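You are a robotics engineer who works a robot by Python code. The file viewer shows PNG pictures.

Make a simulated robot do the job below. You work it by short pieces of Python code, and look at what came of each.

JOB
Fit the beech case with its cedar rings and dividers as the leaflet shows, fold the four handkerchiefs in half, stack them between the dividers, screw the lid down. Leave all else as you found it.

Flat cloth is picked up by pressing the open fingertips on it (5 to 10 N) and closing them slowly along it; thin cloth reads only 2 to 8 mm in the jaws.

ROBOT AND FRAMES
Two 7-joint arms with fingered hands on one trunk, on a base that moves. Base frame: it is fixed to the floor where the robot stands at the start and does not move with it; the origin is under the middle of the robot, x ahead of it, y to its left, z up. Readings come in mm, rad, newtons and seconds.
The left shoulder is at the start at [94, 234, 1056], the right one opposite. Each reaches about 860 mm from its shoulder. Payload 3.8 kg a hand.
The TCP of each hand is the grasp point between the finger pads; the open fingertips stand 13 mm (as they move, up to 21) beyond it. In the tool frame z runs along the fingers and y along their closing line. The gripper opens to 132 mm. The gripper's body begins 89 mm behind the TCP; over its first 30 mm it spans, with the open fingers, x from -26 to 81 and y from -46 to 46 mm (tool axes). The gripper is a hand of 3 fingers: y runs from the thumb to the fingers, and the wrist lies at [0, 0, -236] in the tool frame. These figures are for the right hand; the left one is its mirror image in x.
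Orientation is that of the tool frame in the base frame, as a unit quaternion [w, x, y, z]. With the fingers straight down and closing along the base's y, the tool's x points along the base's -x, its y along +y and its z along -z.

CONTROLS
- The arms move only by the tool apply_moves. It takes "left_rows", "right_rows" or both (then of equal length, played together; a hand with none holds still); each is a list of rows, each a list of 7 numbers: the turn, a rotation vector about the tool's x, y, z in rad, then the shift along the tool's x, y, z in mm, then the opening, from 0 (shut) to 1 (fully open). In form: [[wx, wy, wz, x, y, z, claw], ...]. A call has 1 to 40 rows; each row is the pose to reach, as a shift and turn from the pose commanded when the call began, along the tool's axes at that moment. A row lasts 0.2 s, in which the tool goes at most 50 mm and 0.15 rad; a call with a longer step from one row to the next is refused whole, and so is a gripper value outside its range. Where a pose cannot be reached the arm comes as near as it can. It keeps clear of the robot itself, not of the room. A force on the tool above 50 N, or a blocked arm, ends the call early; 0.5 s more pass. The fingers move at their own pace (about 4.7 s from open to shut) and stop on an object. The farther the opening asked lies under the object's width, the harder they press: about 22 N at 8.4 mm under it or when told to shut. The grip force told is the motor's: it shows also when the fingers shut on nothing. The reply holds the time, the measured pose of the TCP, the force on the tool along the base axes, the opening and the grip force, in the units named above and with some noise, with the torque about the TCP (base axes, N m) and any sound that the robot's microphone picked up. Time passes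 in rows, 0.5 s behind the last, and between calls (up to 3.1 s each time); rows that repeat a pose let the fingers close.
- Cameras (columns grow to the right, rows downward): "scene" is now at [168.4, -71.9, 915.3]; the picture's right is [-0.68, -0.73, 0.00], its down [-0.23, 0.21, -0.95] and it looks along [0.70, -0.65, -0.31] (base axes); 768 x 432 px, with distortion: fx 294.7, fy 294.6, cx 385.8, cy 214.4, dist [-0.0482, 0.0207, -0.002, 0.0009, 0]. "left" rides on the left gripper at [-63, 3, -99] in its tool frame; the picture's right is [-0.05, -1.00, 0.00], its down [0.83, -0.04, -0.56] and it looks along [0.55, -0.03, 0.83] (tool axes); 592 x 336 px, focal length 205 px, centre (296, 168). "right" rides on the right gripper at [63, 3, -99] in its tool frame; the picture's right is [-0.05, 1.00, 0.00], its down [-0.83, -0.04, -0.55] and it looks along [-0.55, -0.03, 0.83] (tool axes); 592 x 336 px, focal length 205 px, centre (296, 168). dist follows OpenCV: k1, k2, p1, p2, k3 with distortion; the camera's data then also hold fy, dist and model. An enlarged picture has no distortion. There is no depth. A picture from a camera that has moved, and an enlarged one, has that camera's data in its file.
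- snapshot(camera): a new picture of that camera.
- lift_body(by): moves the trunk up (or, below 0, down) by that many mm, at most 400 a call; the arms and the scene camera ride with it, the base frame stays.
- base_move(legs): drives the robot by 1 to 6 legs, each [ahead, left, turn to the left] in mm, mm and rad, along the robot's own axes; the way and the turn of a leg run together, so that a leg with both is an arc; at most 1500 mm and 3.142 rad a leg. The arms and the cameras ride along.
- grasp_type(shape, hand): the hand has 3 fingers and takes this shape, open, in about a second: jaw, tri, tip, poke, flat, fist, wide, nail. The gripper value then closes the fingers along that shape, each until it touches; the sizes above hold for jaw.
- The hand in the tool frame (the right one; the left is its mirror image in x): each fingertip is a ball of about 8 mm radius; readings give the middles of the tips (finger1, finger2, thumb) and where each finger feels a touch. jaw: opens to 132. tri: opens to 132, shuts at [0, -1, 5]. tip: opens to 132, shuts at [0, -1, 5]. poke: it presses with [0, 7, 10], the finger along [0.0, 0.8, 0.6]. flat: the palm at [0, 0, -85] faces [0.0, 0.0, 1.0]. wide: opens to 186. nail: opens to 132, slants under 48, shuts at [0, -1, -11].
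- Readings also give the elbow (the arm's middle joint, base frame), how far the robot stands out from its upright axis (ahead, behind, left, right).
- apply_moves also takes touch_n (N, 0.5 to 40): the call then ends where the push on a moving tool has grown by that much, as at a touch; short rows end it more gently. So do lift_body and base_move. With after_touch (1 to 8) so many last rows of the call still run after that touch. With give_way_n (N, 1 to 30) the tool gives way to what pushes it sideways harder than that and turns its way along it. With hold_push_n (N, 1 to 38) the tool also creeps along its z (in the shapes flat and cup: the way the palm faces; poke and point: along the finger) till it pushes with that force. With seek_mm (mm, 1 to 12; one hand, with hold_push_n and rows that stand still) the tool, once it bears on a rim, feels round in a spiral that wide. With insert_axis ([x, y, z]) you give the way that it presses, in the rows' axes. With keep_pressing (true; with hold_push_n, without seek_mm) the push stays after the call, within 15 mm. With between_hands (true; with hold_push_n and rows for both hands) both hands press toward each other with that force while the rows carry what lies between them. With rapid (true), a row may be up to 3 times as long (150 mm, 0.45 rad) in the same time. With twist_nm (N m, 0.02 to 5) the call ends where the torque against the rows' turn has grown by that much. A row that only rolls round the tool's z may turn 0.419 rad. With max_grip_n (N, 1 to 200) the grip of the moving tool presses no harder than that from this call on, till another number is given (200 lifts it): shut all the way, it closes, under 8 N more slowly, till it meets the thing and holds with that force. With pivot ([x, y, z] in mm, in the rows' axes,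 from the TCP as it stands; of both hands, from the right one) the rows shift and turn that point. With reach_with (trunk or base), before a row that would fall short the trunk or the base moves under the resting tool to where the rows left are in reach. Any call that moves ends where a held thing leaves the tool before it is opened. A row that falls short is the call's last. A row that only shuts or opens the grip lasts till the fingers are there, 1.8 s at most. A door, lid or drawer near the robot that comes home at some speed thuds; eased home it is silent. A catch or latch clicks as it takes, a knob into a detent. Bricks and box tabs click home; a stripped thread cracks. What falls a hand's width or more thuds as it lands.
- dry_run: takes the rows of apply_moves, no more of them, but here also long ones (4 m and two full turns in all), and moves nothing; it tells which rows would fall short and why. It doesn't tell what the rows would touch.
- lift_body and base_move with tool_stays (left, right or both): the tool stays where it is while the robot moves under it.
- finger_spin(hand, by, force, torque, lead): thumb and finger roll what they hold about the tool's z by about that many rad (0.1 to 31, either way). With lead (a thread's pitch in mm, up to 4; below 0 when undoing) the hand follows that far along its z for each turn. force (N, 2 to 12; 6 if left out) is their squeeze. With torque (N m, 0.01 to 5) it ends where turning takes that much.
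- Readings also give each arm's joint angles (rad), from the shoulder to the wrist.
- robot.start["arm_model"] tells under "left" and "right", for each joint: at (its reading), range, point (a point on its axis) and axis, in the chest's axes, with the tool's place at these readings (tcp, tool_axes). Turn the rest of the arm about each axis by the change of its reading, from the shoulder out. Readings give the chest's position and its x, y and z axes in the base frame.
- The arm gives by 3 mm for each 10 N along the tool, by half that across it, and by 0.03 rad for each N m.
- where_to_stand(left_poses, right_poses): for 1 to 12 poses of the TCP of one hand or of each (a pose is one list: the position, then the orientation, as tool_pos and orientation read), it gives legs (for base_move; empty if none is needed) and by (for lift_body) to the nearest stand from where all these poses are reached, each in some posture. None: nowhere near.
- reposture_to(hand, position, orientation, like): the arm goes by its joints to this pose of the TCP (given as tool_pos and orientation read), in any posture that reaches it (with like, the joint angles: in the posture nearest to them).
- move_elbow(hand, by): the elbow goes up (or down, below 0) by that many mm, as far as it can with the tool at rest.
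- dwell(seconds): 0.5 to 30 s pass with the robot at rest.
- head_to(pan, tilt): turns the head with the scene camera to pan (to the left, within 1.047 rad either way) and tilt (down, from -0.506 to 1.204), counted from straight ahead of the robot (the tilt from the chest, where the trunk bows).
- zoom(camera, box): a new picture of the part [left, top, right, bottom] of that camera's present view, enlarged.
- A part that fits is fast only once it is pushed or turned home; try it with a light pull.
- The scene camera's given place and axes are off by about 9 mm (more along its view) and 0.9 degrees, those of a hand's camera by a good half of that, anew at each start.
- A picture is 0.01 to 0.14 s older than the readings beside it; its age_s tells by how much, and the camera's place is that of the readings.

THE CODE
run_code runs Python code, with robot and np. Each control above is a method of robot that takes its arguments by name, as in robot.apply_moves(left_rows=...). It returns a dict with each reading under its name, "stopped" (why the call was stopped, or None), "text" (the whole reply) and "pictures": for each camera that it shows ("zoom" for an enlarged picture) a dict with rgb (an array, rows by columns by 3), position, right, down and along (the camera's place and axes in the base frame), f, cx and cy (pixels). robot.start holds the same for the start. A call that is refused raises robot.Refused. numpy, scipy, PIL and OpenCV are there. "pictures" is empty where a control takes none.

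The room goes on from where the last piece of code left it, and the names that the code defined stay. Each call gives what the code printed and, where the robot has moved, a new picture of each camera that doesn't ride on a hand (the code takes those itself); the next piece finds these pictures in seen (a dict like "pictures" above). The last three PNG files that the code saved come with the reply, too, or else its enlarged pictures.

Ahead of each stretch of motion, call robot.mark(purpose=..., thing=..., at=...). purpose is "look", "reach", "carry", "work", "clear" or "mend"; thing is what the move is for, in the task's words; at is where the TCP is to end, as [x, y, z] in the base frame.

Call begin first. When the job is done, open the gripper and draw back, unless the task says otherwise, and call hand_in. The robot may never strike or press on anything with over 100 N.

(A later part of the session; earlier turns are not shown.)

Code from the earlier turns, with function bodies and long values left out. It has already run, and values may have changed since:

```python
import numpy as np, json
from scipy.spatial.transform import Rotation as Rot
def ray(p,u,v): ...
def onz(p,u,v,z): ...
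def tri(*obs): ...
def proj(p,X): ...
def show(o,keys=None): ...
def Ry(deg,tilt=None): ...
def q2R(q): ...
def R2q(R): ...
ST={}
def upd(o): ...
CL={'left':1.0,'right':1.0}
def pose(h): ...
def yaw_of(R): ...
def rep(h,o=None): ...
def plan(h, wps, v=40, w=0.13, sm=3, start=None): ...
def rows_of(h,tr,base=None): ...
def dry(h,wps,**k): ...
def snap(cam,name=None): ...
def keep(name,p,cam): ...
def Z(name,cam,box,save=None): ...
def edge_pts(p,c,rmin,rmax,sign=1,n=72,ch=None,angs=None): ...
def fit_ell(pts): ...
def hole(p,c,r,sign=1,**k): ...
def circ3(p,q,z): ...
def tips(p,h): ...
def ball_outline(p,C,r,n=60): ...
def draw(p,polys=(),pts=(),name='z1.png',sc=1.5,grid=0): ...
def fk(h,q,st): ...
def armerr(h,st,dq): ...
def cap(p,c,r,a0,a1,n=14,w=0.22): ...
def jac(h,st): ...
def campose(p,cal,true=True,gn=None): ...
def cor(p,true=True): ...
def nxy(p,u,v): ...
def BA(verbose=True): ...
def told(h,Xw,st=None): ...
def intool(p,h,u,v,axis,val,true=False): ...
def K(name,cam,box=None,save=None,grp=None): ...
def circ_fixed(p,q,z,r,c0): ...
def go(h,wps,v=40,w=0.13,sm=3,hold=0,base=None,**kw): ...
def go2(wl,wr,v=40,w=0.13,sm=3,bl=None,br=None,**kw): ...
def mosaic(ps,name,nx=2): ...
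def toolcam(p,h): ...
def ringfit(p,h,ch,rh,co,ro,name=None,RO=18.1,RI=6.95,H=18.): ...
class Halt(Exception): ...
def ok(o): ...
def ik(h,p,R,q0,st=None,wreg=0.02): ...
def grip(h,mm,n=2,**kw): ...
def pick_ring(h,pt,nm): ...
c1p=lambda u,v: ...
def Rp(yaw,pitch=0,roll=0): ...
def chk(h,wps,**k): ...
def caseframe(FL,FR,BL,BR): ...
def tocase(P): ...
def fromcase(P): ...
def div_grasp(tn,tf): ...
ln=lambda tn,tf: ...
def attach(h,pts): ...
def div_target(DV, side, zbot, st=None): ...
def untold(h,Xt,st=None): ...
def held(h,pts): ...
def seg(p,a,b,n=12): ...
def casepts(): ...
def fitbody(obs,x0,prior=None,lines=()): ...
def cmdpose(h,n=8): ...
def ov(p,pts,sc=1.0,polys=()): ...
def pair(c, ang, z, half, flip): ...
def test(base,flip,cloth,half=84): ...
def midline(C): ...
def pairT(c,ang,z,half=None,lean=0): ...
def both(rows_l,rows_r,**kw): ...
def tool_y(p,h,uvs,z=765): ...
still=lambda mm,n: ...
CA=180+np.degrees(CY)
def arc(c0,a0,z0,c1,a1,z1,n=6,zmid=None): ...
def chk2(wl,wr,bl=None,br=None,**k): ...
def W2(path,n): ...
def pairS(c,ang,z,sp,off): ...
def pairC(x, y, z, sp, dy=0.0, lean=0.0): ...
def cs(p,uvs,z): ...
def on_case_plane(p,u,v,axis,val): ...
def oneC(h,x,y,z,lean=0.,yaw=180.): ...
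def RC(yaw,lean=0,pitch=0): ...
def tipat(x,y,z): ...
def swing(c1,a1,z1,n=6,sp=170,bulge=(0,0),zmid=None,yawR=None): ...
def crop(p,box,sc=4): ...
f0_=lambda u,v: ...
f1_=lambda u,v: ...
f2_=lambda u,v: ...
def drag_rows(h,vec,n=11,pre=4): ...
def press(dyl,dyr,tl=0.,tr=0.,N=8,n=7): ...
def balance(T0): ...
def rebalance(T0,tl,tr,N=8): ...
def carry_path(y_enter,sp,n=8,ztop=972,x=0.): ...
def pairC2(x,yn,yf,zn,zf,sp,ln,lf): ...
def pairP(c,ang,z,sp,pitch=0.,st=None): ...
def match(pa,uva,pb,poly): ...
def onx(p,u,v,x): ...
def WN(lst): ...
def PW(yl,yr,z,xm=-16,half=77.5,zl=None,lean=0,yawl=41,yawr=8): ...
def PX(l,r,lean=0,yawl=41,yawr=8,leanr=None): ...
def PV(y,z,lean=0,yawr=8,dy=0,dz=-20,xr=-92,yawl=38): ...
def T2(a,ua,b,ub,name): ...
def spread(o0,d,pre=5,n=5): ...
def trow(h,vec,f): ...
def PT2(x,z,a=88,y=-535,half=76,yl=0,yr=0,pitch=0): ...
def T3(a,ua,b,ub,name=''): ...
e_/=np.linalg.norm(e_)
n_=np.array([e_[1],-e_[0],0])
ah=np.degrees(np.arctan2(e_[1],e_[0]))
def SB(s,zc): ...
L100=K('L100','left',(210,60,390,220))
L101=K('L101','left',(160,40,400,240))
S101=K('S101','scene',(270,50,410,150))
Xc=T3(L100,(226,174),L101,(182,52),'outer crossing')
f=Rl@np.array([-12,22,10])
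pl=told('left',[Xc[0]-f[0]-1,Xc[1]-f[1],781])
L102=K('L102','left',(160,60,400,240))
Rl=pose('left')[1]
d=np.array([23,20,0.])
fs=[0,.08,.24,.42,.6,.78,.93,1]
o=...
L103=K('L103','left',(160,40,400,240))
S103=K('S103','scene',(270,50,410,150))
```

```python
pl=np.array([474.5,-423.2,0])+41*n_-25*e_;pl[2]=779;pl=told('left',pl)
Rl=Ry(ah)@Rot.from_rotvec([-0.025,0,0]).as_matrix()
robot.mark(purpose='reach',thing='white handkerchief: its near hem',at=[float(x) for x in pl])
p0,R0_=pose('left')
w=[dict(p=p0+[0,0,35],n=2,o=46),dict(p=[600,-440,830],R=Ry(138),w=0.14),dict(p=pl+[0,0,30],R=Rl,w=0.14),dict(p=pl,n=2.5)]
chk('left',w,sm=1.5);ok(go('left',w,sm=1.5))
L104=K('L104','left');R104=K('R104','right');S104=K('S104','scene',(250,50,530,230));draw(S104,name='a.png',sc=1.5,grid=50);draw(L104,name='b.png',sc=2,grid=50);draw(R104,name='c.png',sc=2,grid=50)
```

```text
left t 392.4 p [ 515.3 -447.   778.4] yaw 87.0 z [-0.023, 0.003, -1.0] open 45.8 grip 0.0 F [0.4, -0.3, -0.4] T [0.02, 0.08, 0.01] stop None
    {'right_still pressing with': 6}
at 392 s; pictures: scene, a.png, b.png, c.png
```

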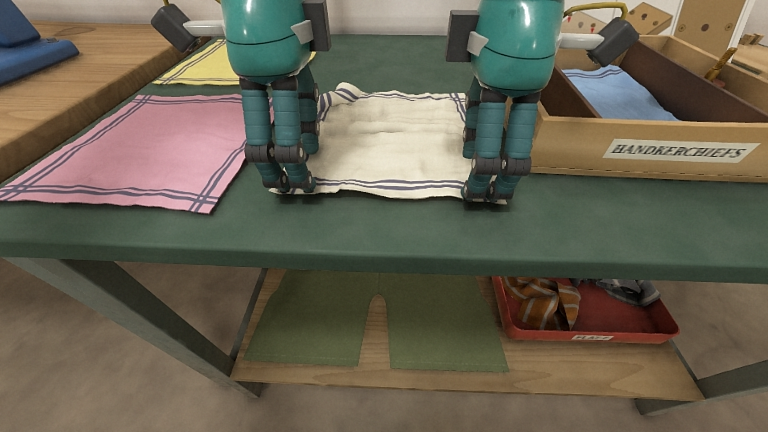

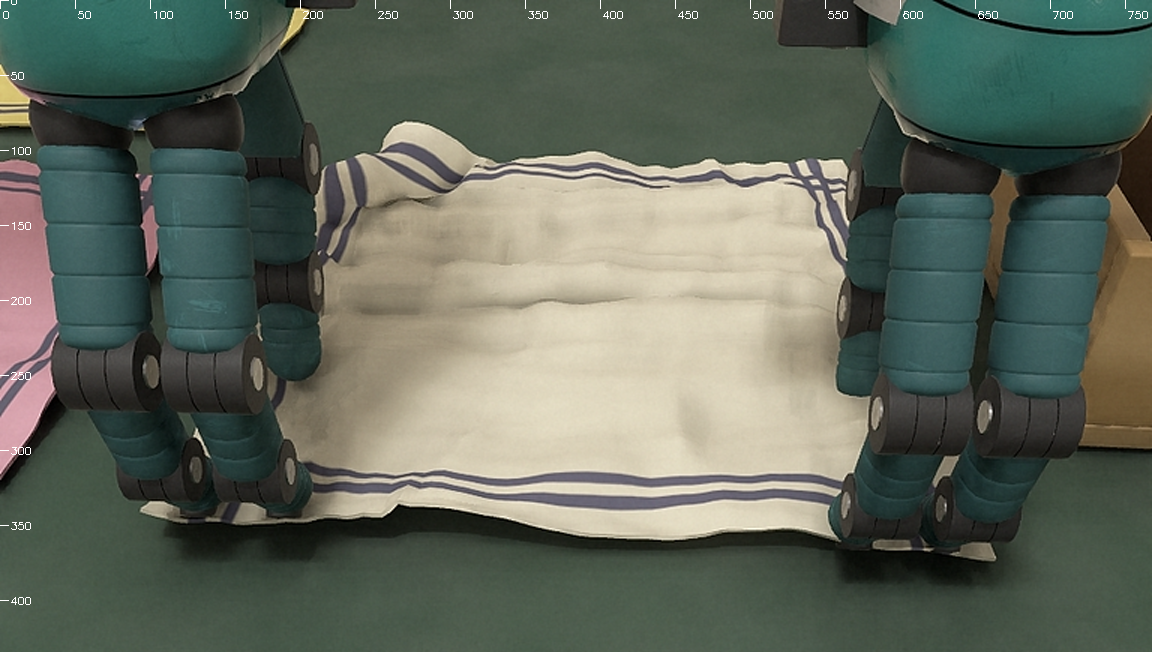

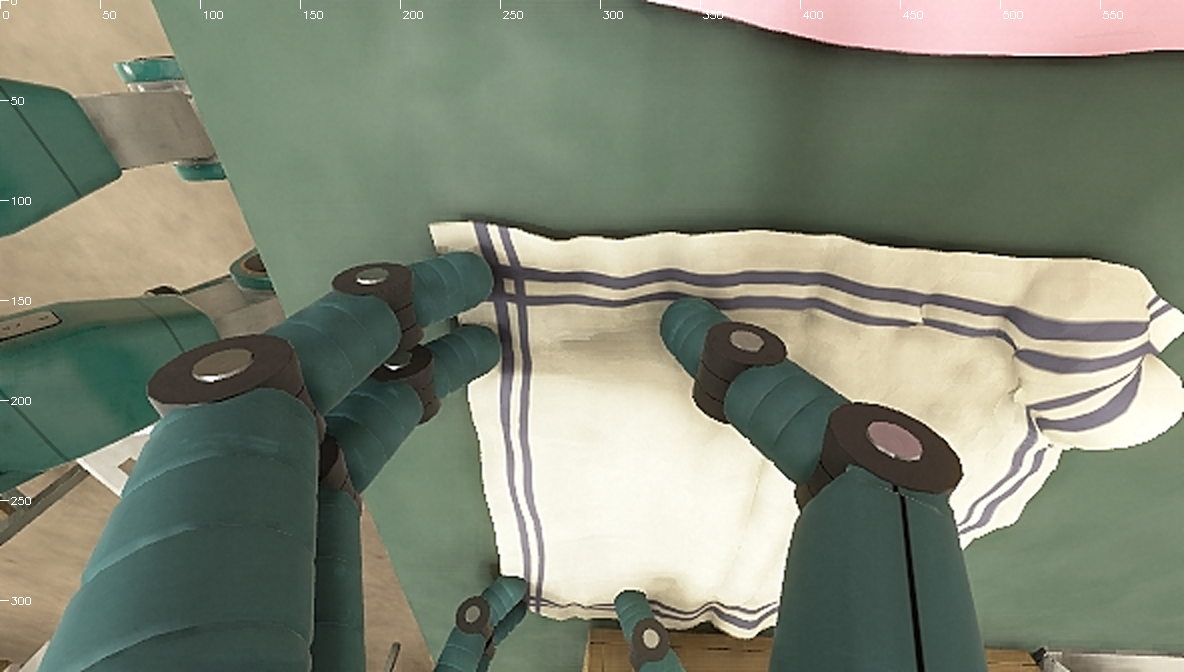

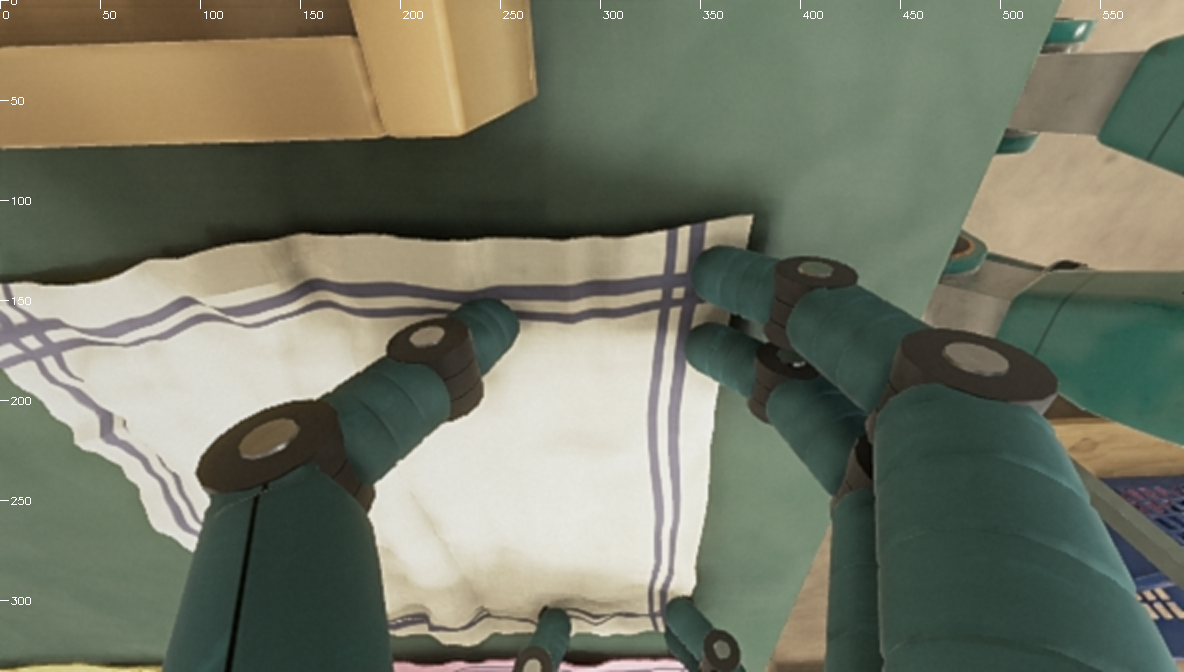

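```python
T0={'left':(np.array(ST['left_wrist_force']),np.array(ST['left_wrist_torque'])),'right':(np.array([0.1,-0.3,-0.4]),np.array([0.05,0.0,-0.01]))}
robot.mark(purpose='work',thing='pinch the white handkerchief near its hem',at=[float(x) for x in pose('left')[0]])
CL['left']=CL['right']=46/132
both(still(46,5),still(46,5),hold_push_n=7,max_grip_n=25);balance(T0);print(ST['left_touch'],ST['right_touch'])
```

```text
left t 393.9 p [ 515.8 -447.1  772.8] yaw 87.0 z [-0.018, 0.005, -1.0] open 46.9 grip 0.1 F [-0.7, 1.7, 8.9] T [0.0, 0.01, 0.04] stop None
right t 393.9 p [ 503.9 -629.   771.1] yaw 86.9 z [-0.023, -0.005, -1.0] open 45.8 grip 0.0 F [0.1, -2.2, 6.9] T [0.07, 0.01, 0.0] stop None
    {'left_mean force': [-0.14, 0.8, 5.02], 'right_mean force': [-0.01, -2.16, 7.43]}
left F [-2.   1.4 -9.3] T [0.07, 0.02, -0.03] centre of pressure y -9.6 mm
right F [ 1.9  0.1 -7.3] T [-0.01, -0.02, -0.01] centre of pressure y 1.4 mm
[[-12.1, 2.1, 10.2], None, None] [None, None, [2.9, -28.3, 14.2]]
at 394 s; pictures: scene
```

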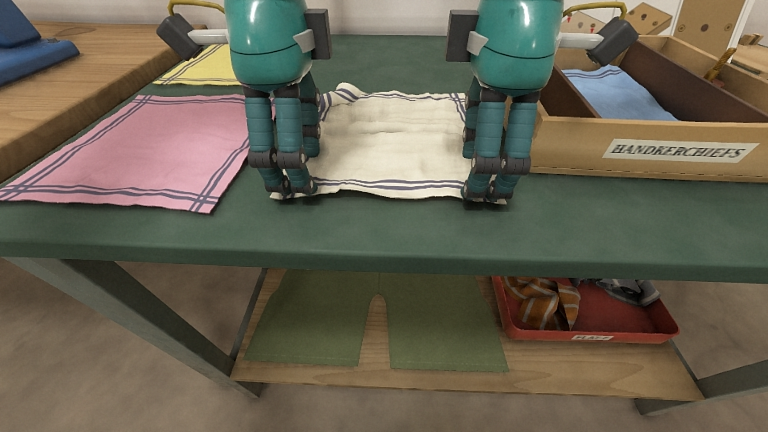

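```python
rows=[[0,0,0,0,0,0,max(46-4*k,0)/132] for k in range(1,13)]+still(0,2)
ok(both(rows,rows,hold_push_n=7,max_grip_n=25))
L105=K('L105','left',(180,70,420,230));R105=K('R105','right',(180,70,420,230));S105=K('S105','scene',(250,50,530,230));draw(S105,name='a.png',sc=1.5,grid=50);draw(L105,name='b.png',sc=2,grid=50);draw(R105,name='c.png',sc=2,grid=50)
```

```text
left t 400.5 p [ 515.2 -447.   770.7] yaw 87.0 z [-0.022, 0.006, -1.0] open 5.2 grip 22.3 F [-1.8, 0.2, 7.2] T [0.07, 0.08, 0.03] stop None
right t 400.5 p [ 502.8 -629.2  768.6] yaw 86.9 z [-0.021, -0.004, -1.0] open 6.3 grip 21.8 F [-2.4, -1.2, 6.8] T [0.01, -0.01, 0.0] stop None
    {'left_mean force': [-0.95, 0.41, 6.77], 'right_mean force': [-1.52, -0.97, 6.69]}
at 401 s; pictures: scene, a.png, b.png, c.png
```

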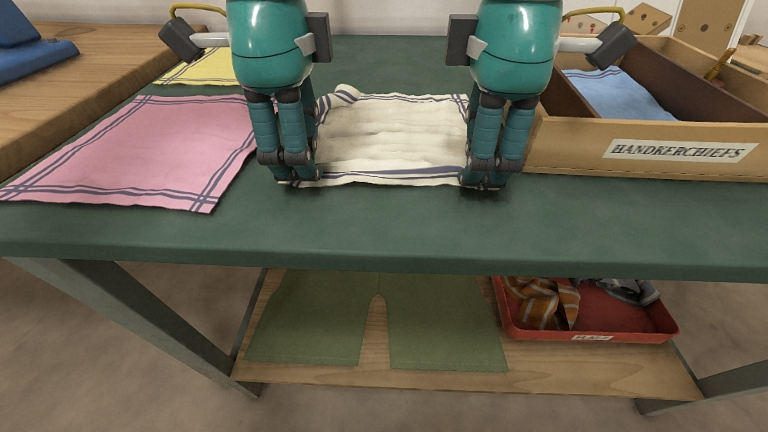

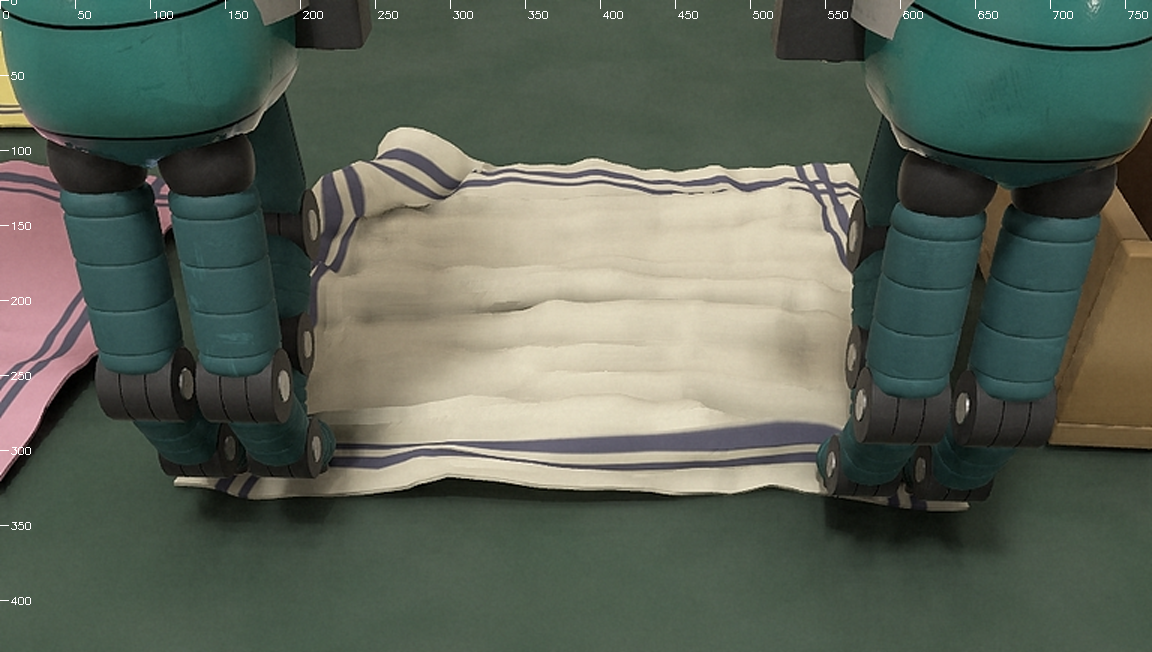

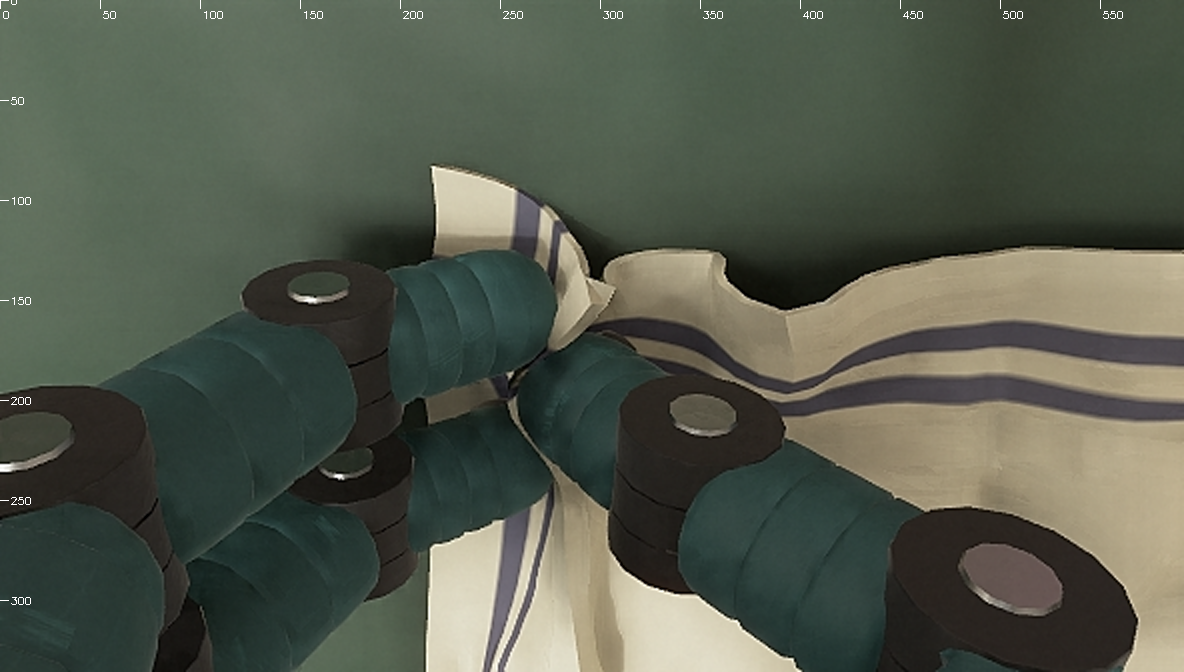

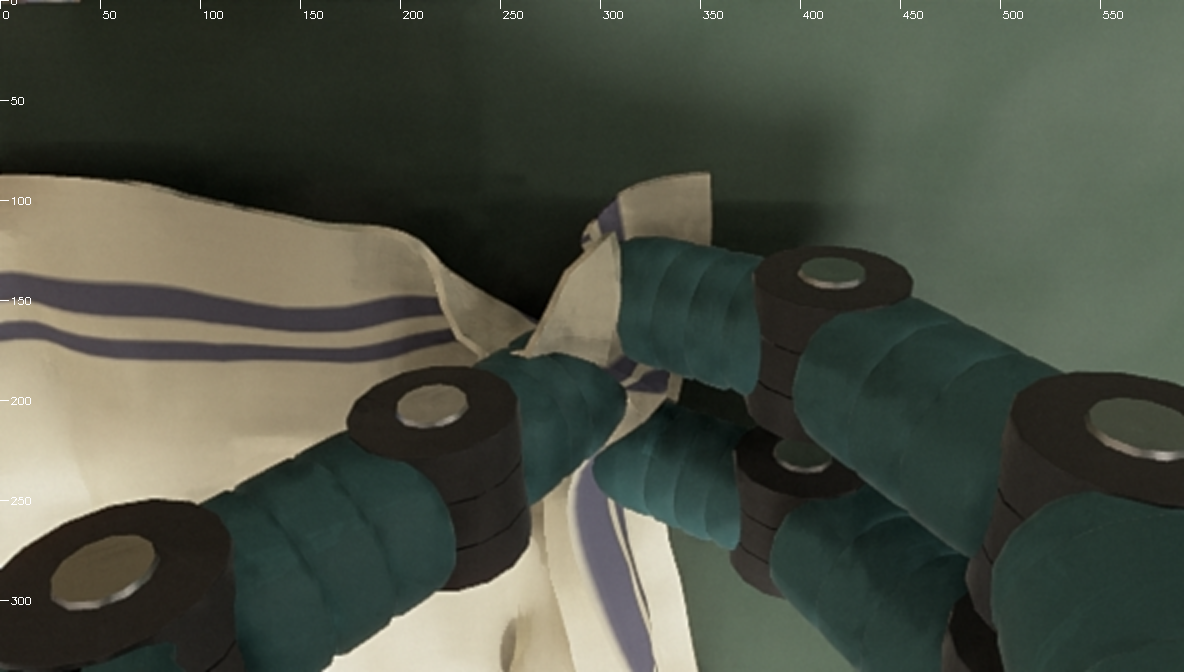

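```python
a_,b_=untold('left',pose('left')[0]),untold('right',pose('right')[0]);m=(a_+b_)/2;H=np.linalg.norm(a_-b_)/2;print(m,H)
k=dict(y=m[1],a=ah,half=H-2)
wl,wr=WN([(PT2(m[0],800,**k),3.5),(PT2(m[0]+35,900,**k),3),(PT2(m[0]+35,1055,**k),4)])
robot.mark(purpose='carry',thing='white handkerchief to the case',at=[float(x) for x in wr[-1]['p']])
chk2(wl,wr,sm=2);ok(go2(wl,wr,sm=2))
upd(robot.head_to(pan=0,tilt=0.45))
S106=K('S106','scene');R106=K('R106','right');L106=K('L106','left');mosaic([L106,R106],'b.png');draw(S106,name='a.png',sc=2,grid=50)
```

```text
[ 509.  -539.1  770.6] 89.00941611314265
left t 403.7 p [ 551.2 -447.8 1052.5] yaw 86.6 z [-0.004, -0.007, -1.0] open 4.5 grip 22.4 F [0.2, -0.5, -0.7] T [0.0, 0.06, 0.0] stop None
right t 403.7 p [ 539.5 -628.6 1050.8] yaw 86.8 z [0.0, 0.006, -1.0] open 3.8 grip 21.6 F [-0.2, 0.1, -0.4] T [0.05, -0.06, 0.0] stop None
at 405 s; pictures: scene, b.png, a.png
```

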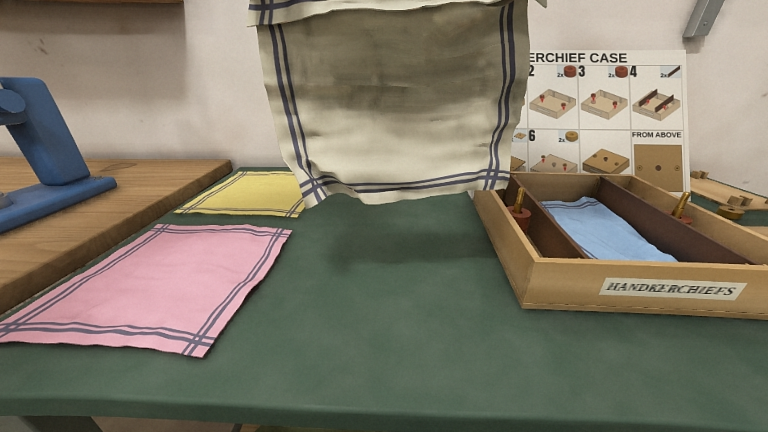

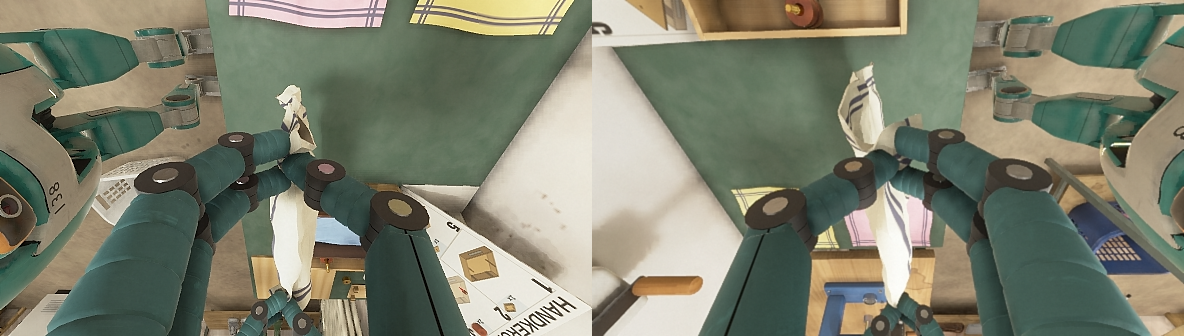

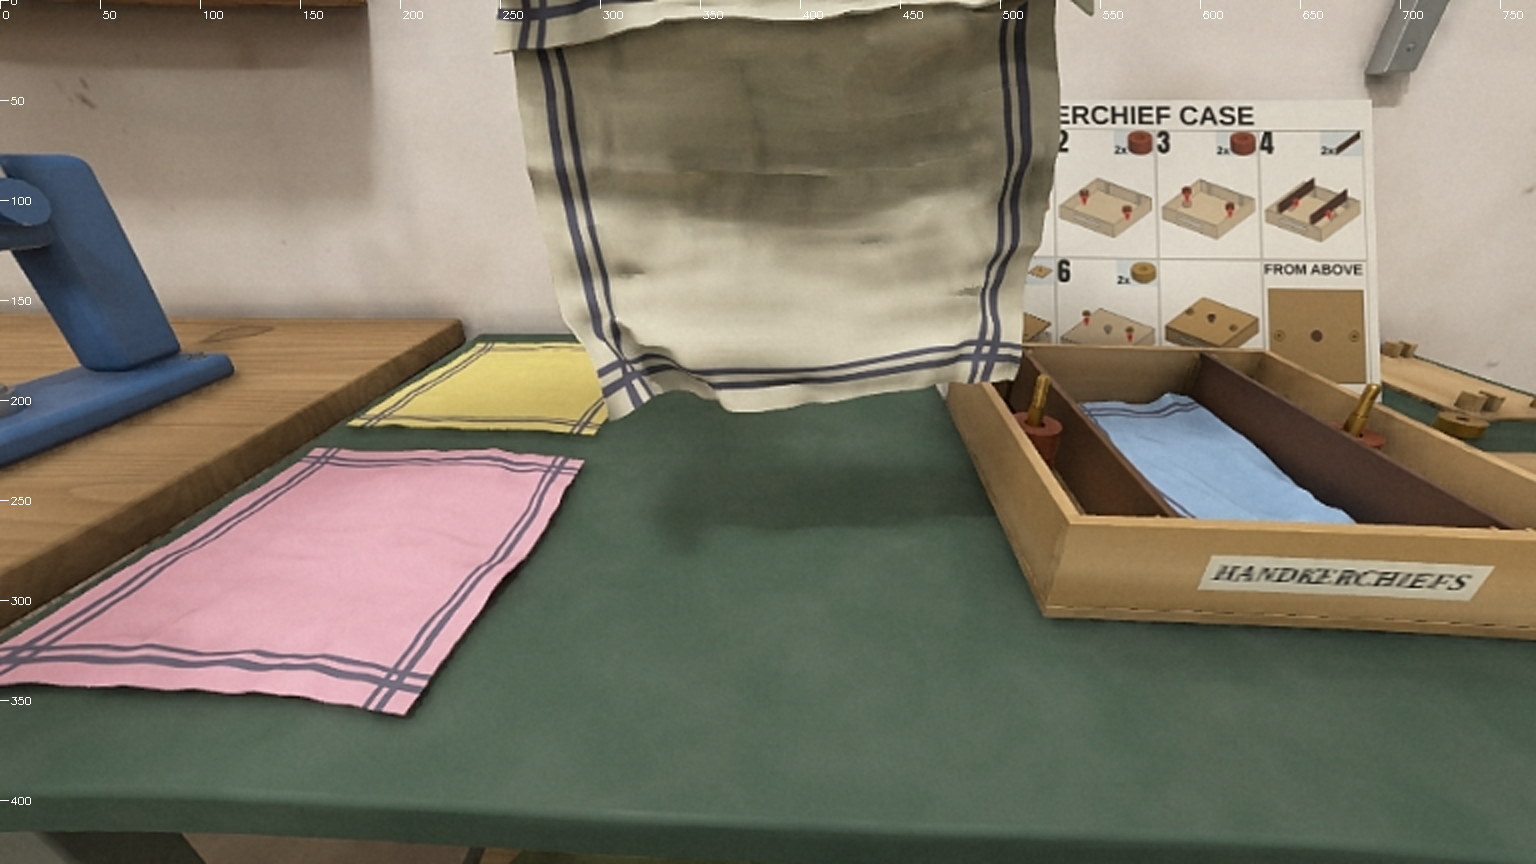

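```python
hA=T3(S106,(511,189),R106,(279,64),'A');hB=T3(S106,(305,210),L106,(276,98),'B')
print(untold('left',pose('left')[0]),untold('right',pose('right')[0]))
o=ok(upd(robot.base_move(legs=[[190,-67,0]])));rep('left');rep('right',o);print(ST['robot x, y, heading'])
def PC(y,z,xm=0,half=H-2,dy=0,dz=0,lean=0):
    # right far, left near; dy, dz: far minus near
    dx=np.sqrt(half**2-dy**2/4-dz**2/4);R=RC(180,lean)
    return (dict(p=told('left',fromcase([xm-dx,y-dy/2,z-dz/2])),R=R),dict(p=told('right',fromcase([xm+dx,y+dy/2,z+dz/2])),R=R))
m=(untold('left',pose('left')[0])+untold('right',pose('right')[0]))/2;end=fromcase([0,-42,1050]);print(m,end)
path=[]
for f in (.25,.5,.75):
    c=m+(end-m)*f+np.array([25,0,0])*np.sin(np.pi*f);path.append((PT2(c[0],1055,a=ah+(CA-ah)*f,y=c[1],half=H-2.5),3.1))
wl,wr=WN(path+[(PC(-42,1050),3.1)])
chk2(wl,wr,sm=2);ok(go2(wl,wr,sm=2))
upd(robot.head_to(pan=-0.65,tilt=0.75))
S107=K('S107','scene');R107=K('R107','right');L107=K('L107','left');mosaic([ov(L107,casepts(),1.3),ov(R107,casepts(),1.3)],'b.png')
```

```text
A [ 559.4 -660.3  882. ] [1.7, 1.7]
B [ 526.9 -461.6  875. ] [1.1, 1.1]
[ 549.8 -450.8 1052.4] [ 539.8 -627.8 1052.3]
left t 409.5 p [ 737.4 -513.4 1052.7] yaw 86.8 z [-0.003, -0.006, -1.0] open 4.5 grip 22.2 F [0.3, -0.6, -0.4] T [0.01, 0.07, 0.01] stop None
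right t 409.5 p [ 726.4 -694.3 1050.3] yaw 87.0 z [0.0, 0.006, -1.0] open 3.8 grip 21.9 F [-0.2, 0.2, -0.3] T [0.04, -0.05, -0.01] stop None
[265.2, -597.0, -0.004]
[ 731.4 -604.8 1052.5] [ 640.9 -870.2 1050. ]
left t 413.1 p [ 557.7 -860.9 1050. ] yaw 175.3 z [0.002, -0.006, -1.0] open 4.5 grip 21.7 F [0.9, 0.1, -0.6] T [-0.05, 0.08, -0.01] stop None
right t 413.1 p [ 727.2 -878.1 1048.1] yaw 175.2 z [0.004, -0.002, -1.0] open 3.8 grip 21.9 F [-0.7, -0.1, -0.3] T [0.04, -0.05, -0.01] stop None
at 415 s; pictures: scene, tmp_ov.png, b.png
```

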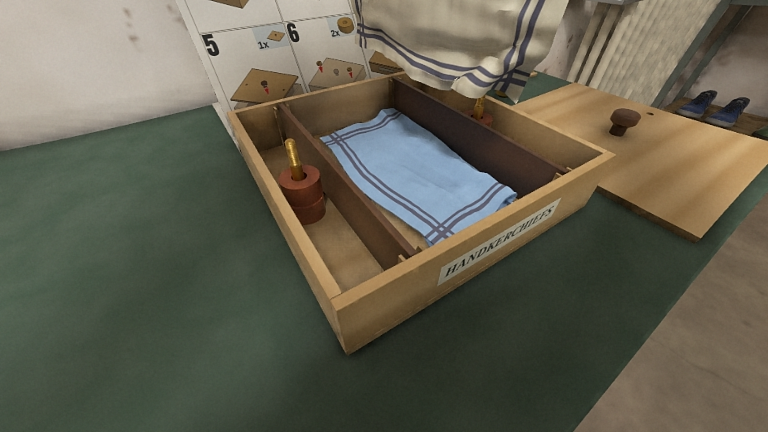

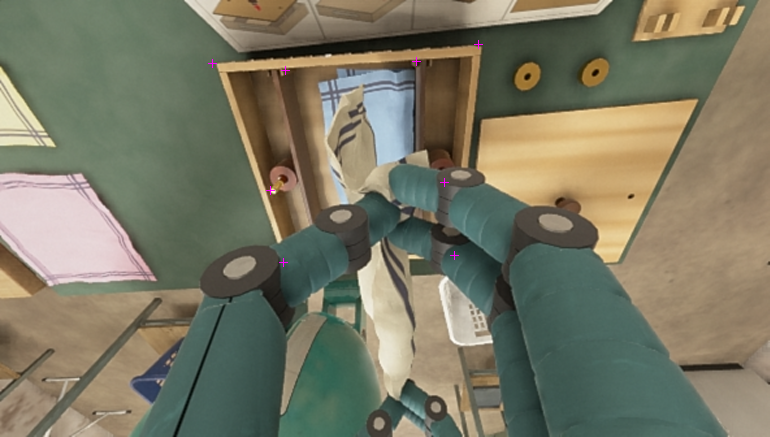

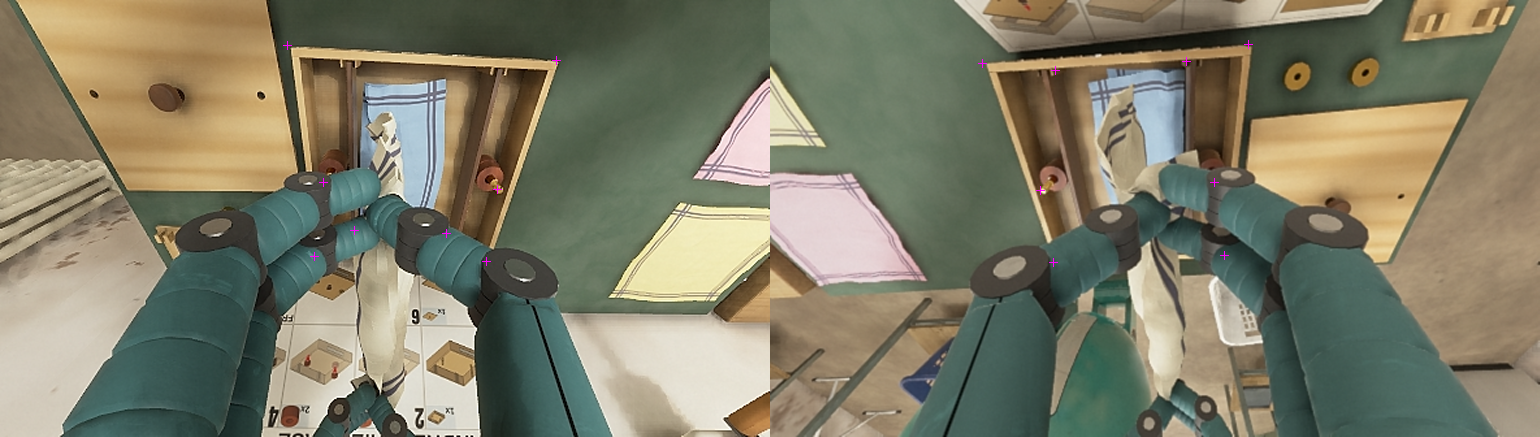

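```python
k=dict(xm=-4)
wl,wr=WN([(PC(-54,985,dy=-30,**k),3),(PC(-45,955,dy=-22,**k),2.5),(PC(-17,924,dy=-10,**k),2.5),(PC(22,888,**k),2.5),(PC(52,858,**k),2.5)])
chk2(wl,wr,sm=1.5)
robot.mark(purpose='work',thing='fold the white handkerchief into the case: lay the lower half',at=[float(x) for x in wr[-1]['p']])
ok(go2(wl,wr,sm=1.5))
S108=K('S108','scene',(230,50,600,290));R108=K('R108','right');L108=K('L108','left')
draw(S108,name='a.png',sc=1.5,grid=50);draw(L108,name='b.png',sc=2,grid=50);draw(R108,name='c.png',sc=2,grid=50)
print(tocase(untold('left',pose('left')[0])),tocase(untold('right',pose('right')[0])))
```

```text
left t 418.5 p [ 560.5 -768.1  860.7] yaw 175.1 z [-0.002, 0.006, -1.0] open 4.5 grip 22.0 F [0.8, -0.1, -0.3] T [-0.02, 0.09, -0.02] stop None
right t 418.5 p [ 729.6 -784.4  856. ] yaw 175.6 z [0.002, -0.004, -1.0] open 3.8 grip 21.6 F [-0.9, 0.2, -0.5] T [-0.03, -0.11, -0.01] stop None
[-91.5  52.4 859.3] [ 82.7  52.  858. ]
at 419 s; pictures: scene, a.png, b.png, c.png
```

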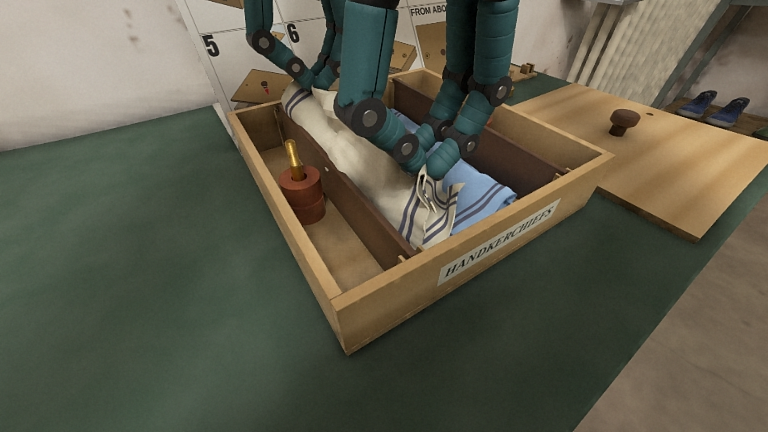

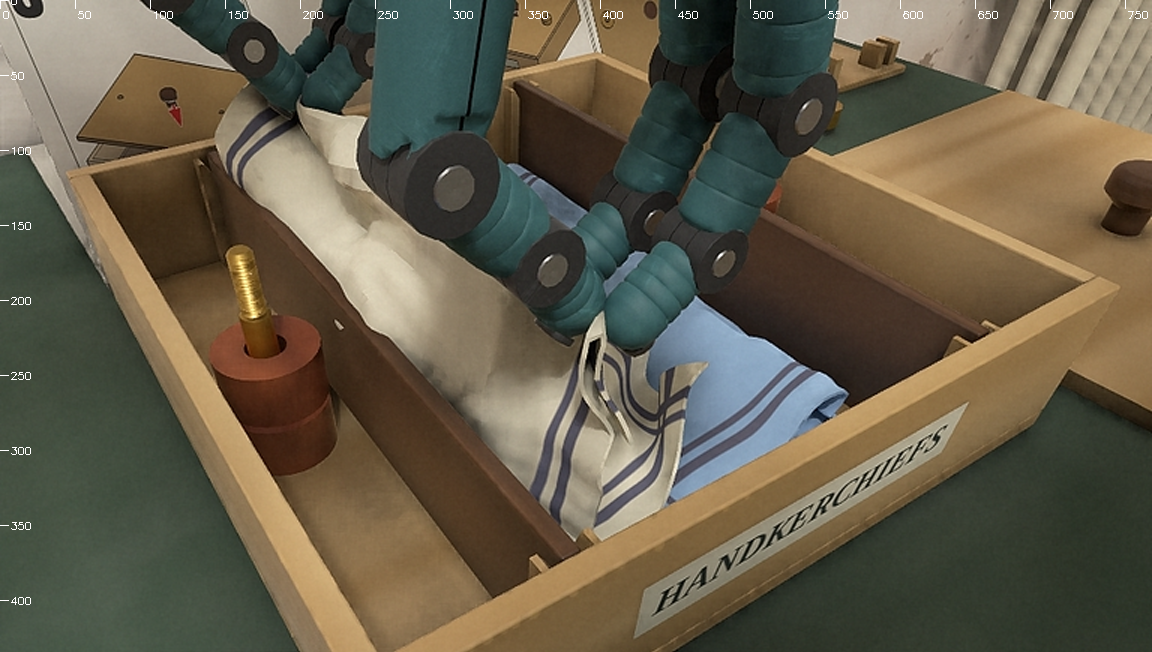

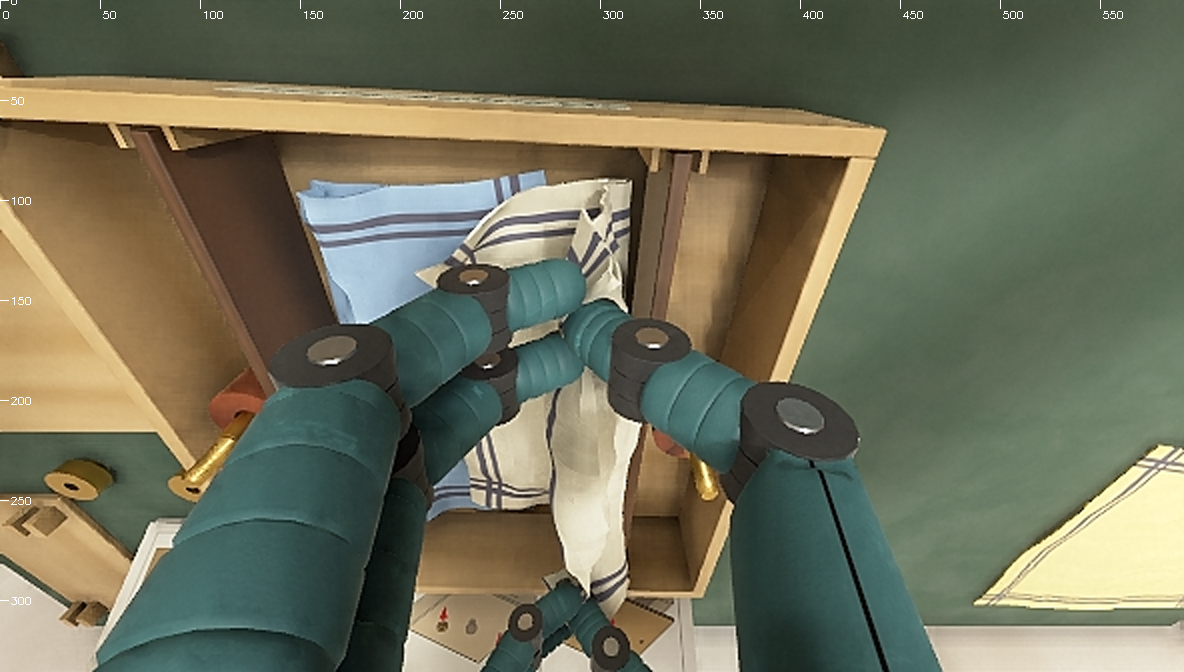

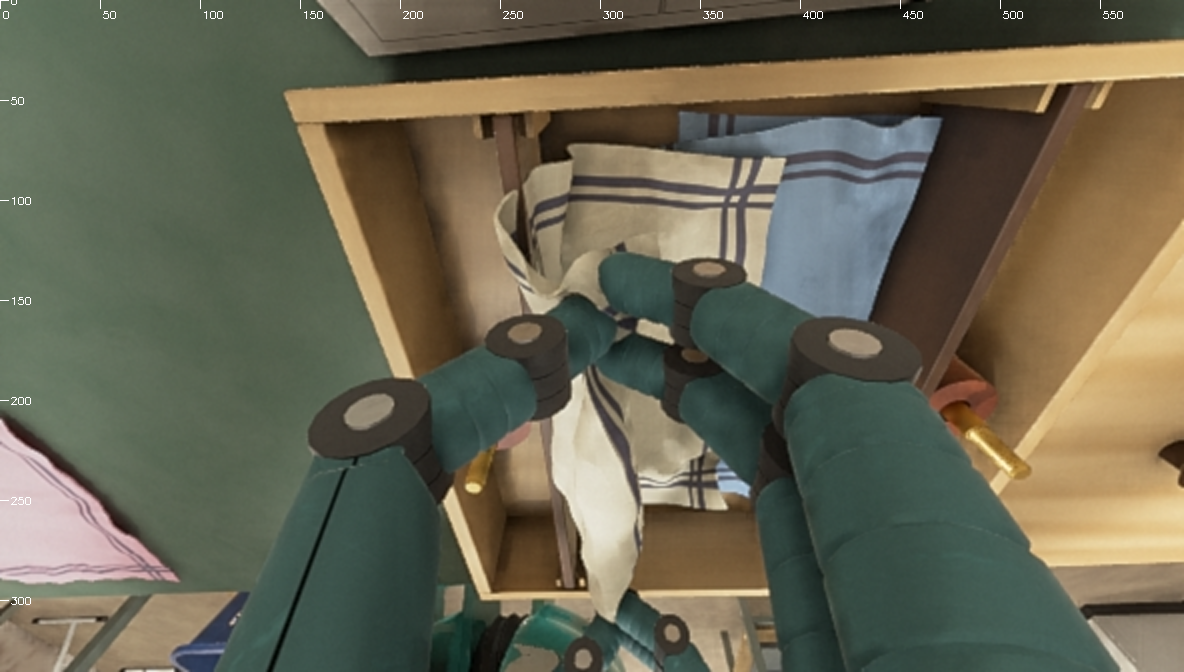

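```python
k=dict(xm=-1)
wl,wr=WN([(PC(15,945,**k),2.5),(PC(-46,985,dy=-18,**k),3),(PC(-48,960,dy=-18,**k),2),(PC(-42,922,dy=-14,**k),3),(PC(-12,895,dy=-6,**k),2.5)])
chk2(wl,wr,sm=1.5)
robot.mark(purpose='mend',thing='white handkerchief: set its hem by the right divider',at=[float(x) for x in wr[-1]['p']])
ok(go2(wl,wr,sm=1.5))
S109=K('S109','scene',(230,50,600,290));R109=K('R109','right');L109=K('L109','left')
draw(S109,name='a.png',sc=1.5,grid=50);draw(L109,name='b.png',sc=2,grid=50);draw(R109,name='c.png',sc=2,grid=50)
print(tocase(untold('left',pose('left')[0])),tocase(untold('right',pose('right')[0])))
```

```text
left t 421.9 p [ 560.2 -828.8  896.3] yaw 175.6 z [-0.0, -0.006, -1.0] open 4.5 grip 22.6 F [0.6, -0.4, -0.3] T [0.04, 0.07, -0.01] stop None
right t 421.9 p [ 727.4 -851.1  893. ] yaw 175.0 z [-0.004, 0.002, -1.0] open 3.8 grip 22.0 F [-0.8, -0.4, -0.2] T [0.08, -0.12, -0.01] stop None
[-87.1  -8.2 894.6] [ 86.  -14.7 894.9]
at 422 s; pictures: scene, a.png, b.png, c.png
```

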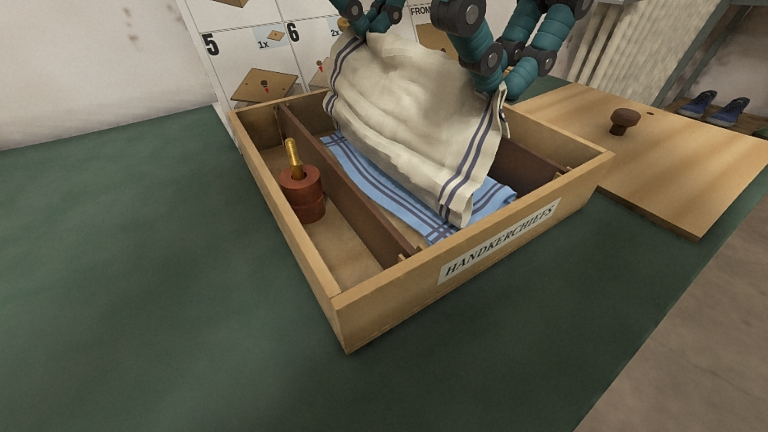

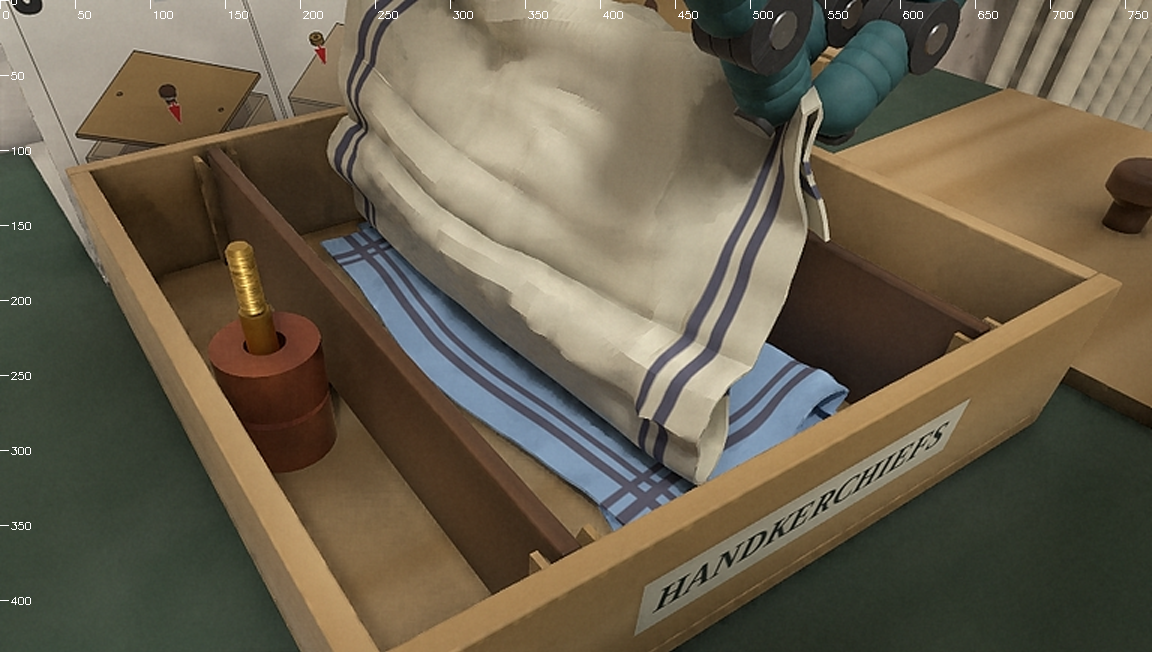

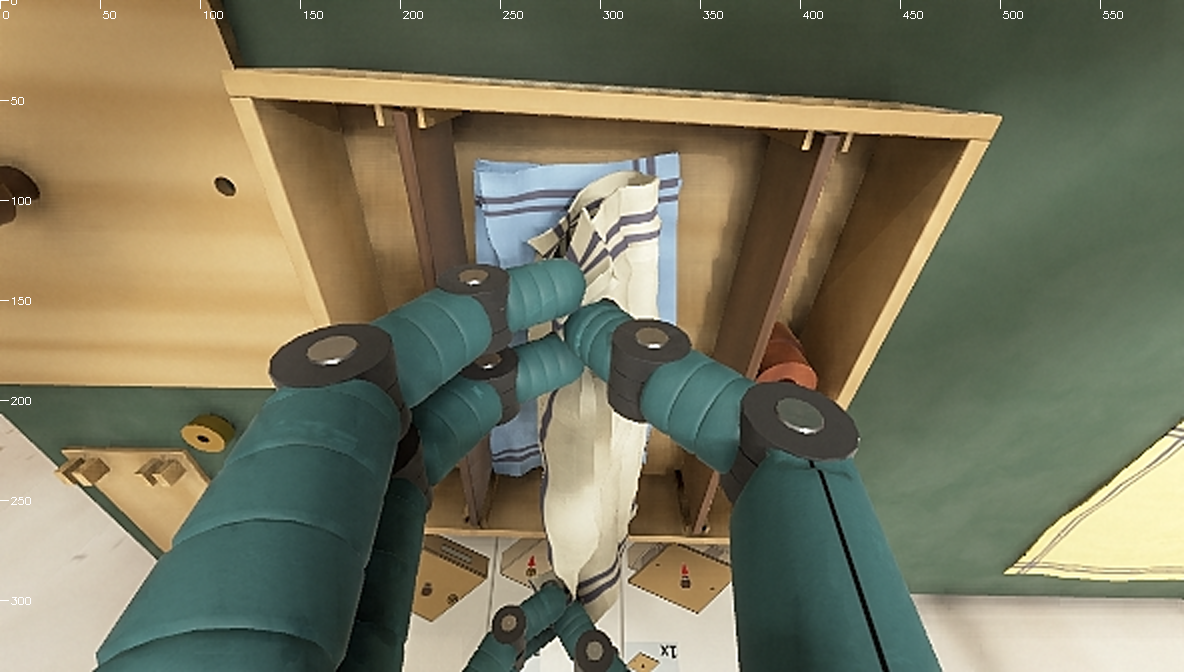

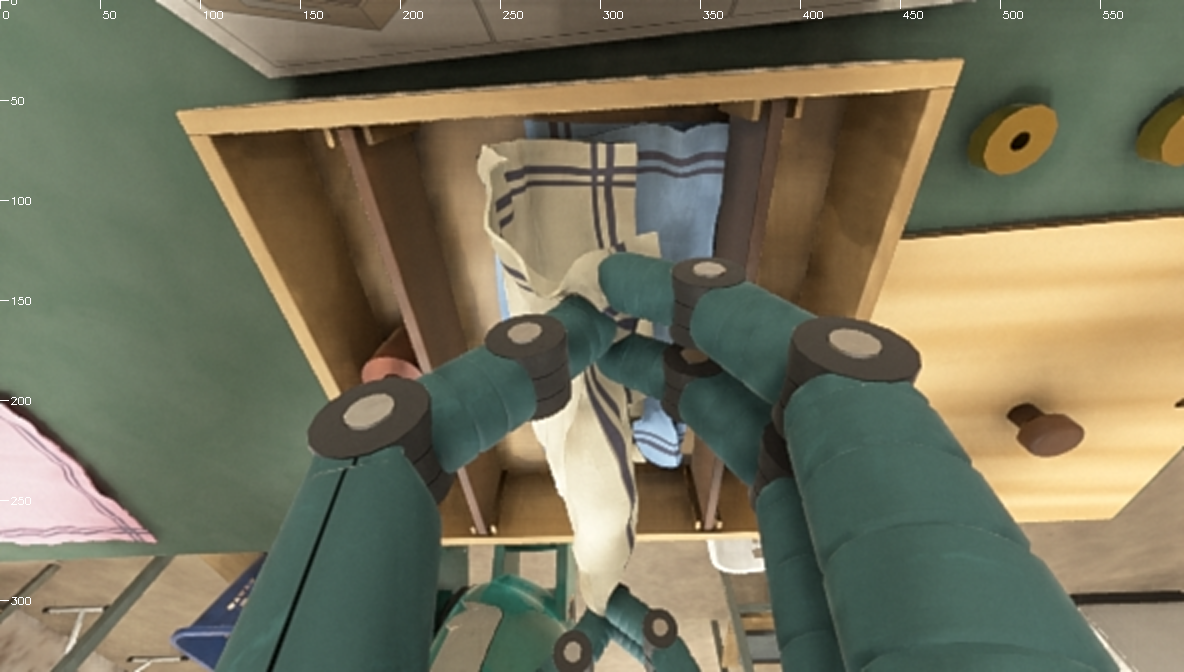

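```python
print('A',tocase(onz(cor(R109),318,71,780)),'B',tocase(onz(cor(L109),263,121,795)),'belly',tocase(onz(cor(R109),240,75,790)))
k=dict(xm=-1)
wl,wr=WN([(PC(-35,965,dy=-12,lean=6,**k),2.5),(PC(-70,1000,dy=-24,lean=14,**k),2.5)])
chk2(wl,wr,sm=1.5);ok(go2(wl,wr,sm=1.5))
S110=K('S110','scene',(300,0,620,240));R110=K('R110','right');L110=K('L110','left')
draw(S110,name='a.png',sc=1.5,grid=50);draw(L110,name='b.png',sc=2,grid=50);draw(R110,name='c.png',sc=2,grid=50)
print(tocase(untold('left',pose('left')[0])),tocase(untold('right',pose('right')[0])))
```

```text
A [113.7 -35.1 780. ] B [-73. -37. 795.] belly [115.9  35.3 790. ]
left t 423.8 p [ 555.  -879.4 1001.7] yaw 175.0 z [-0.02, -0.236, -0.972] open 4.5 grip 21.9 F [1.2, -0.4, -0.6] T [-0.01, 0.06, -0.03] stop None
right t 423.8 p [ 722.  -918.6  997.7] yaw 175.4 z [-0.017, -0.236, -0.972] open 3.8 grip 22.6 F [-1.3, 0.0, -0.7] T [0.03, -0.08, 0.0] stop None
[-88.1 -59.4 999.8] [ 85.9 -82.6 999.7]
at 424 s; pictures: scene, a.png, b.png, c.png
```

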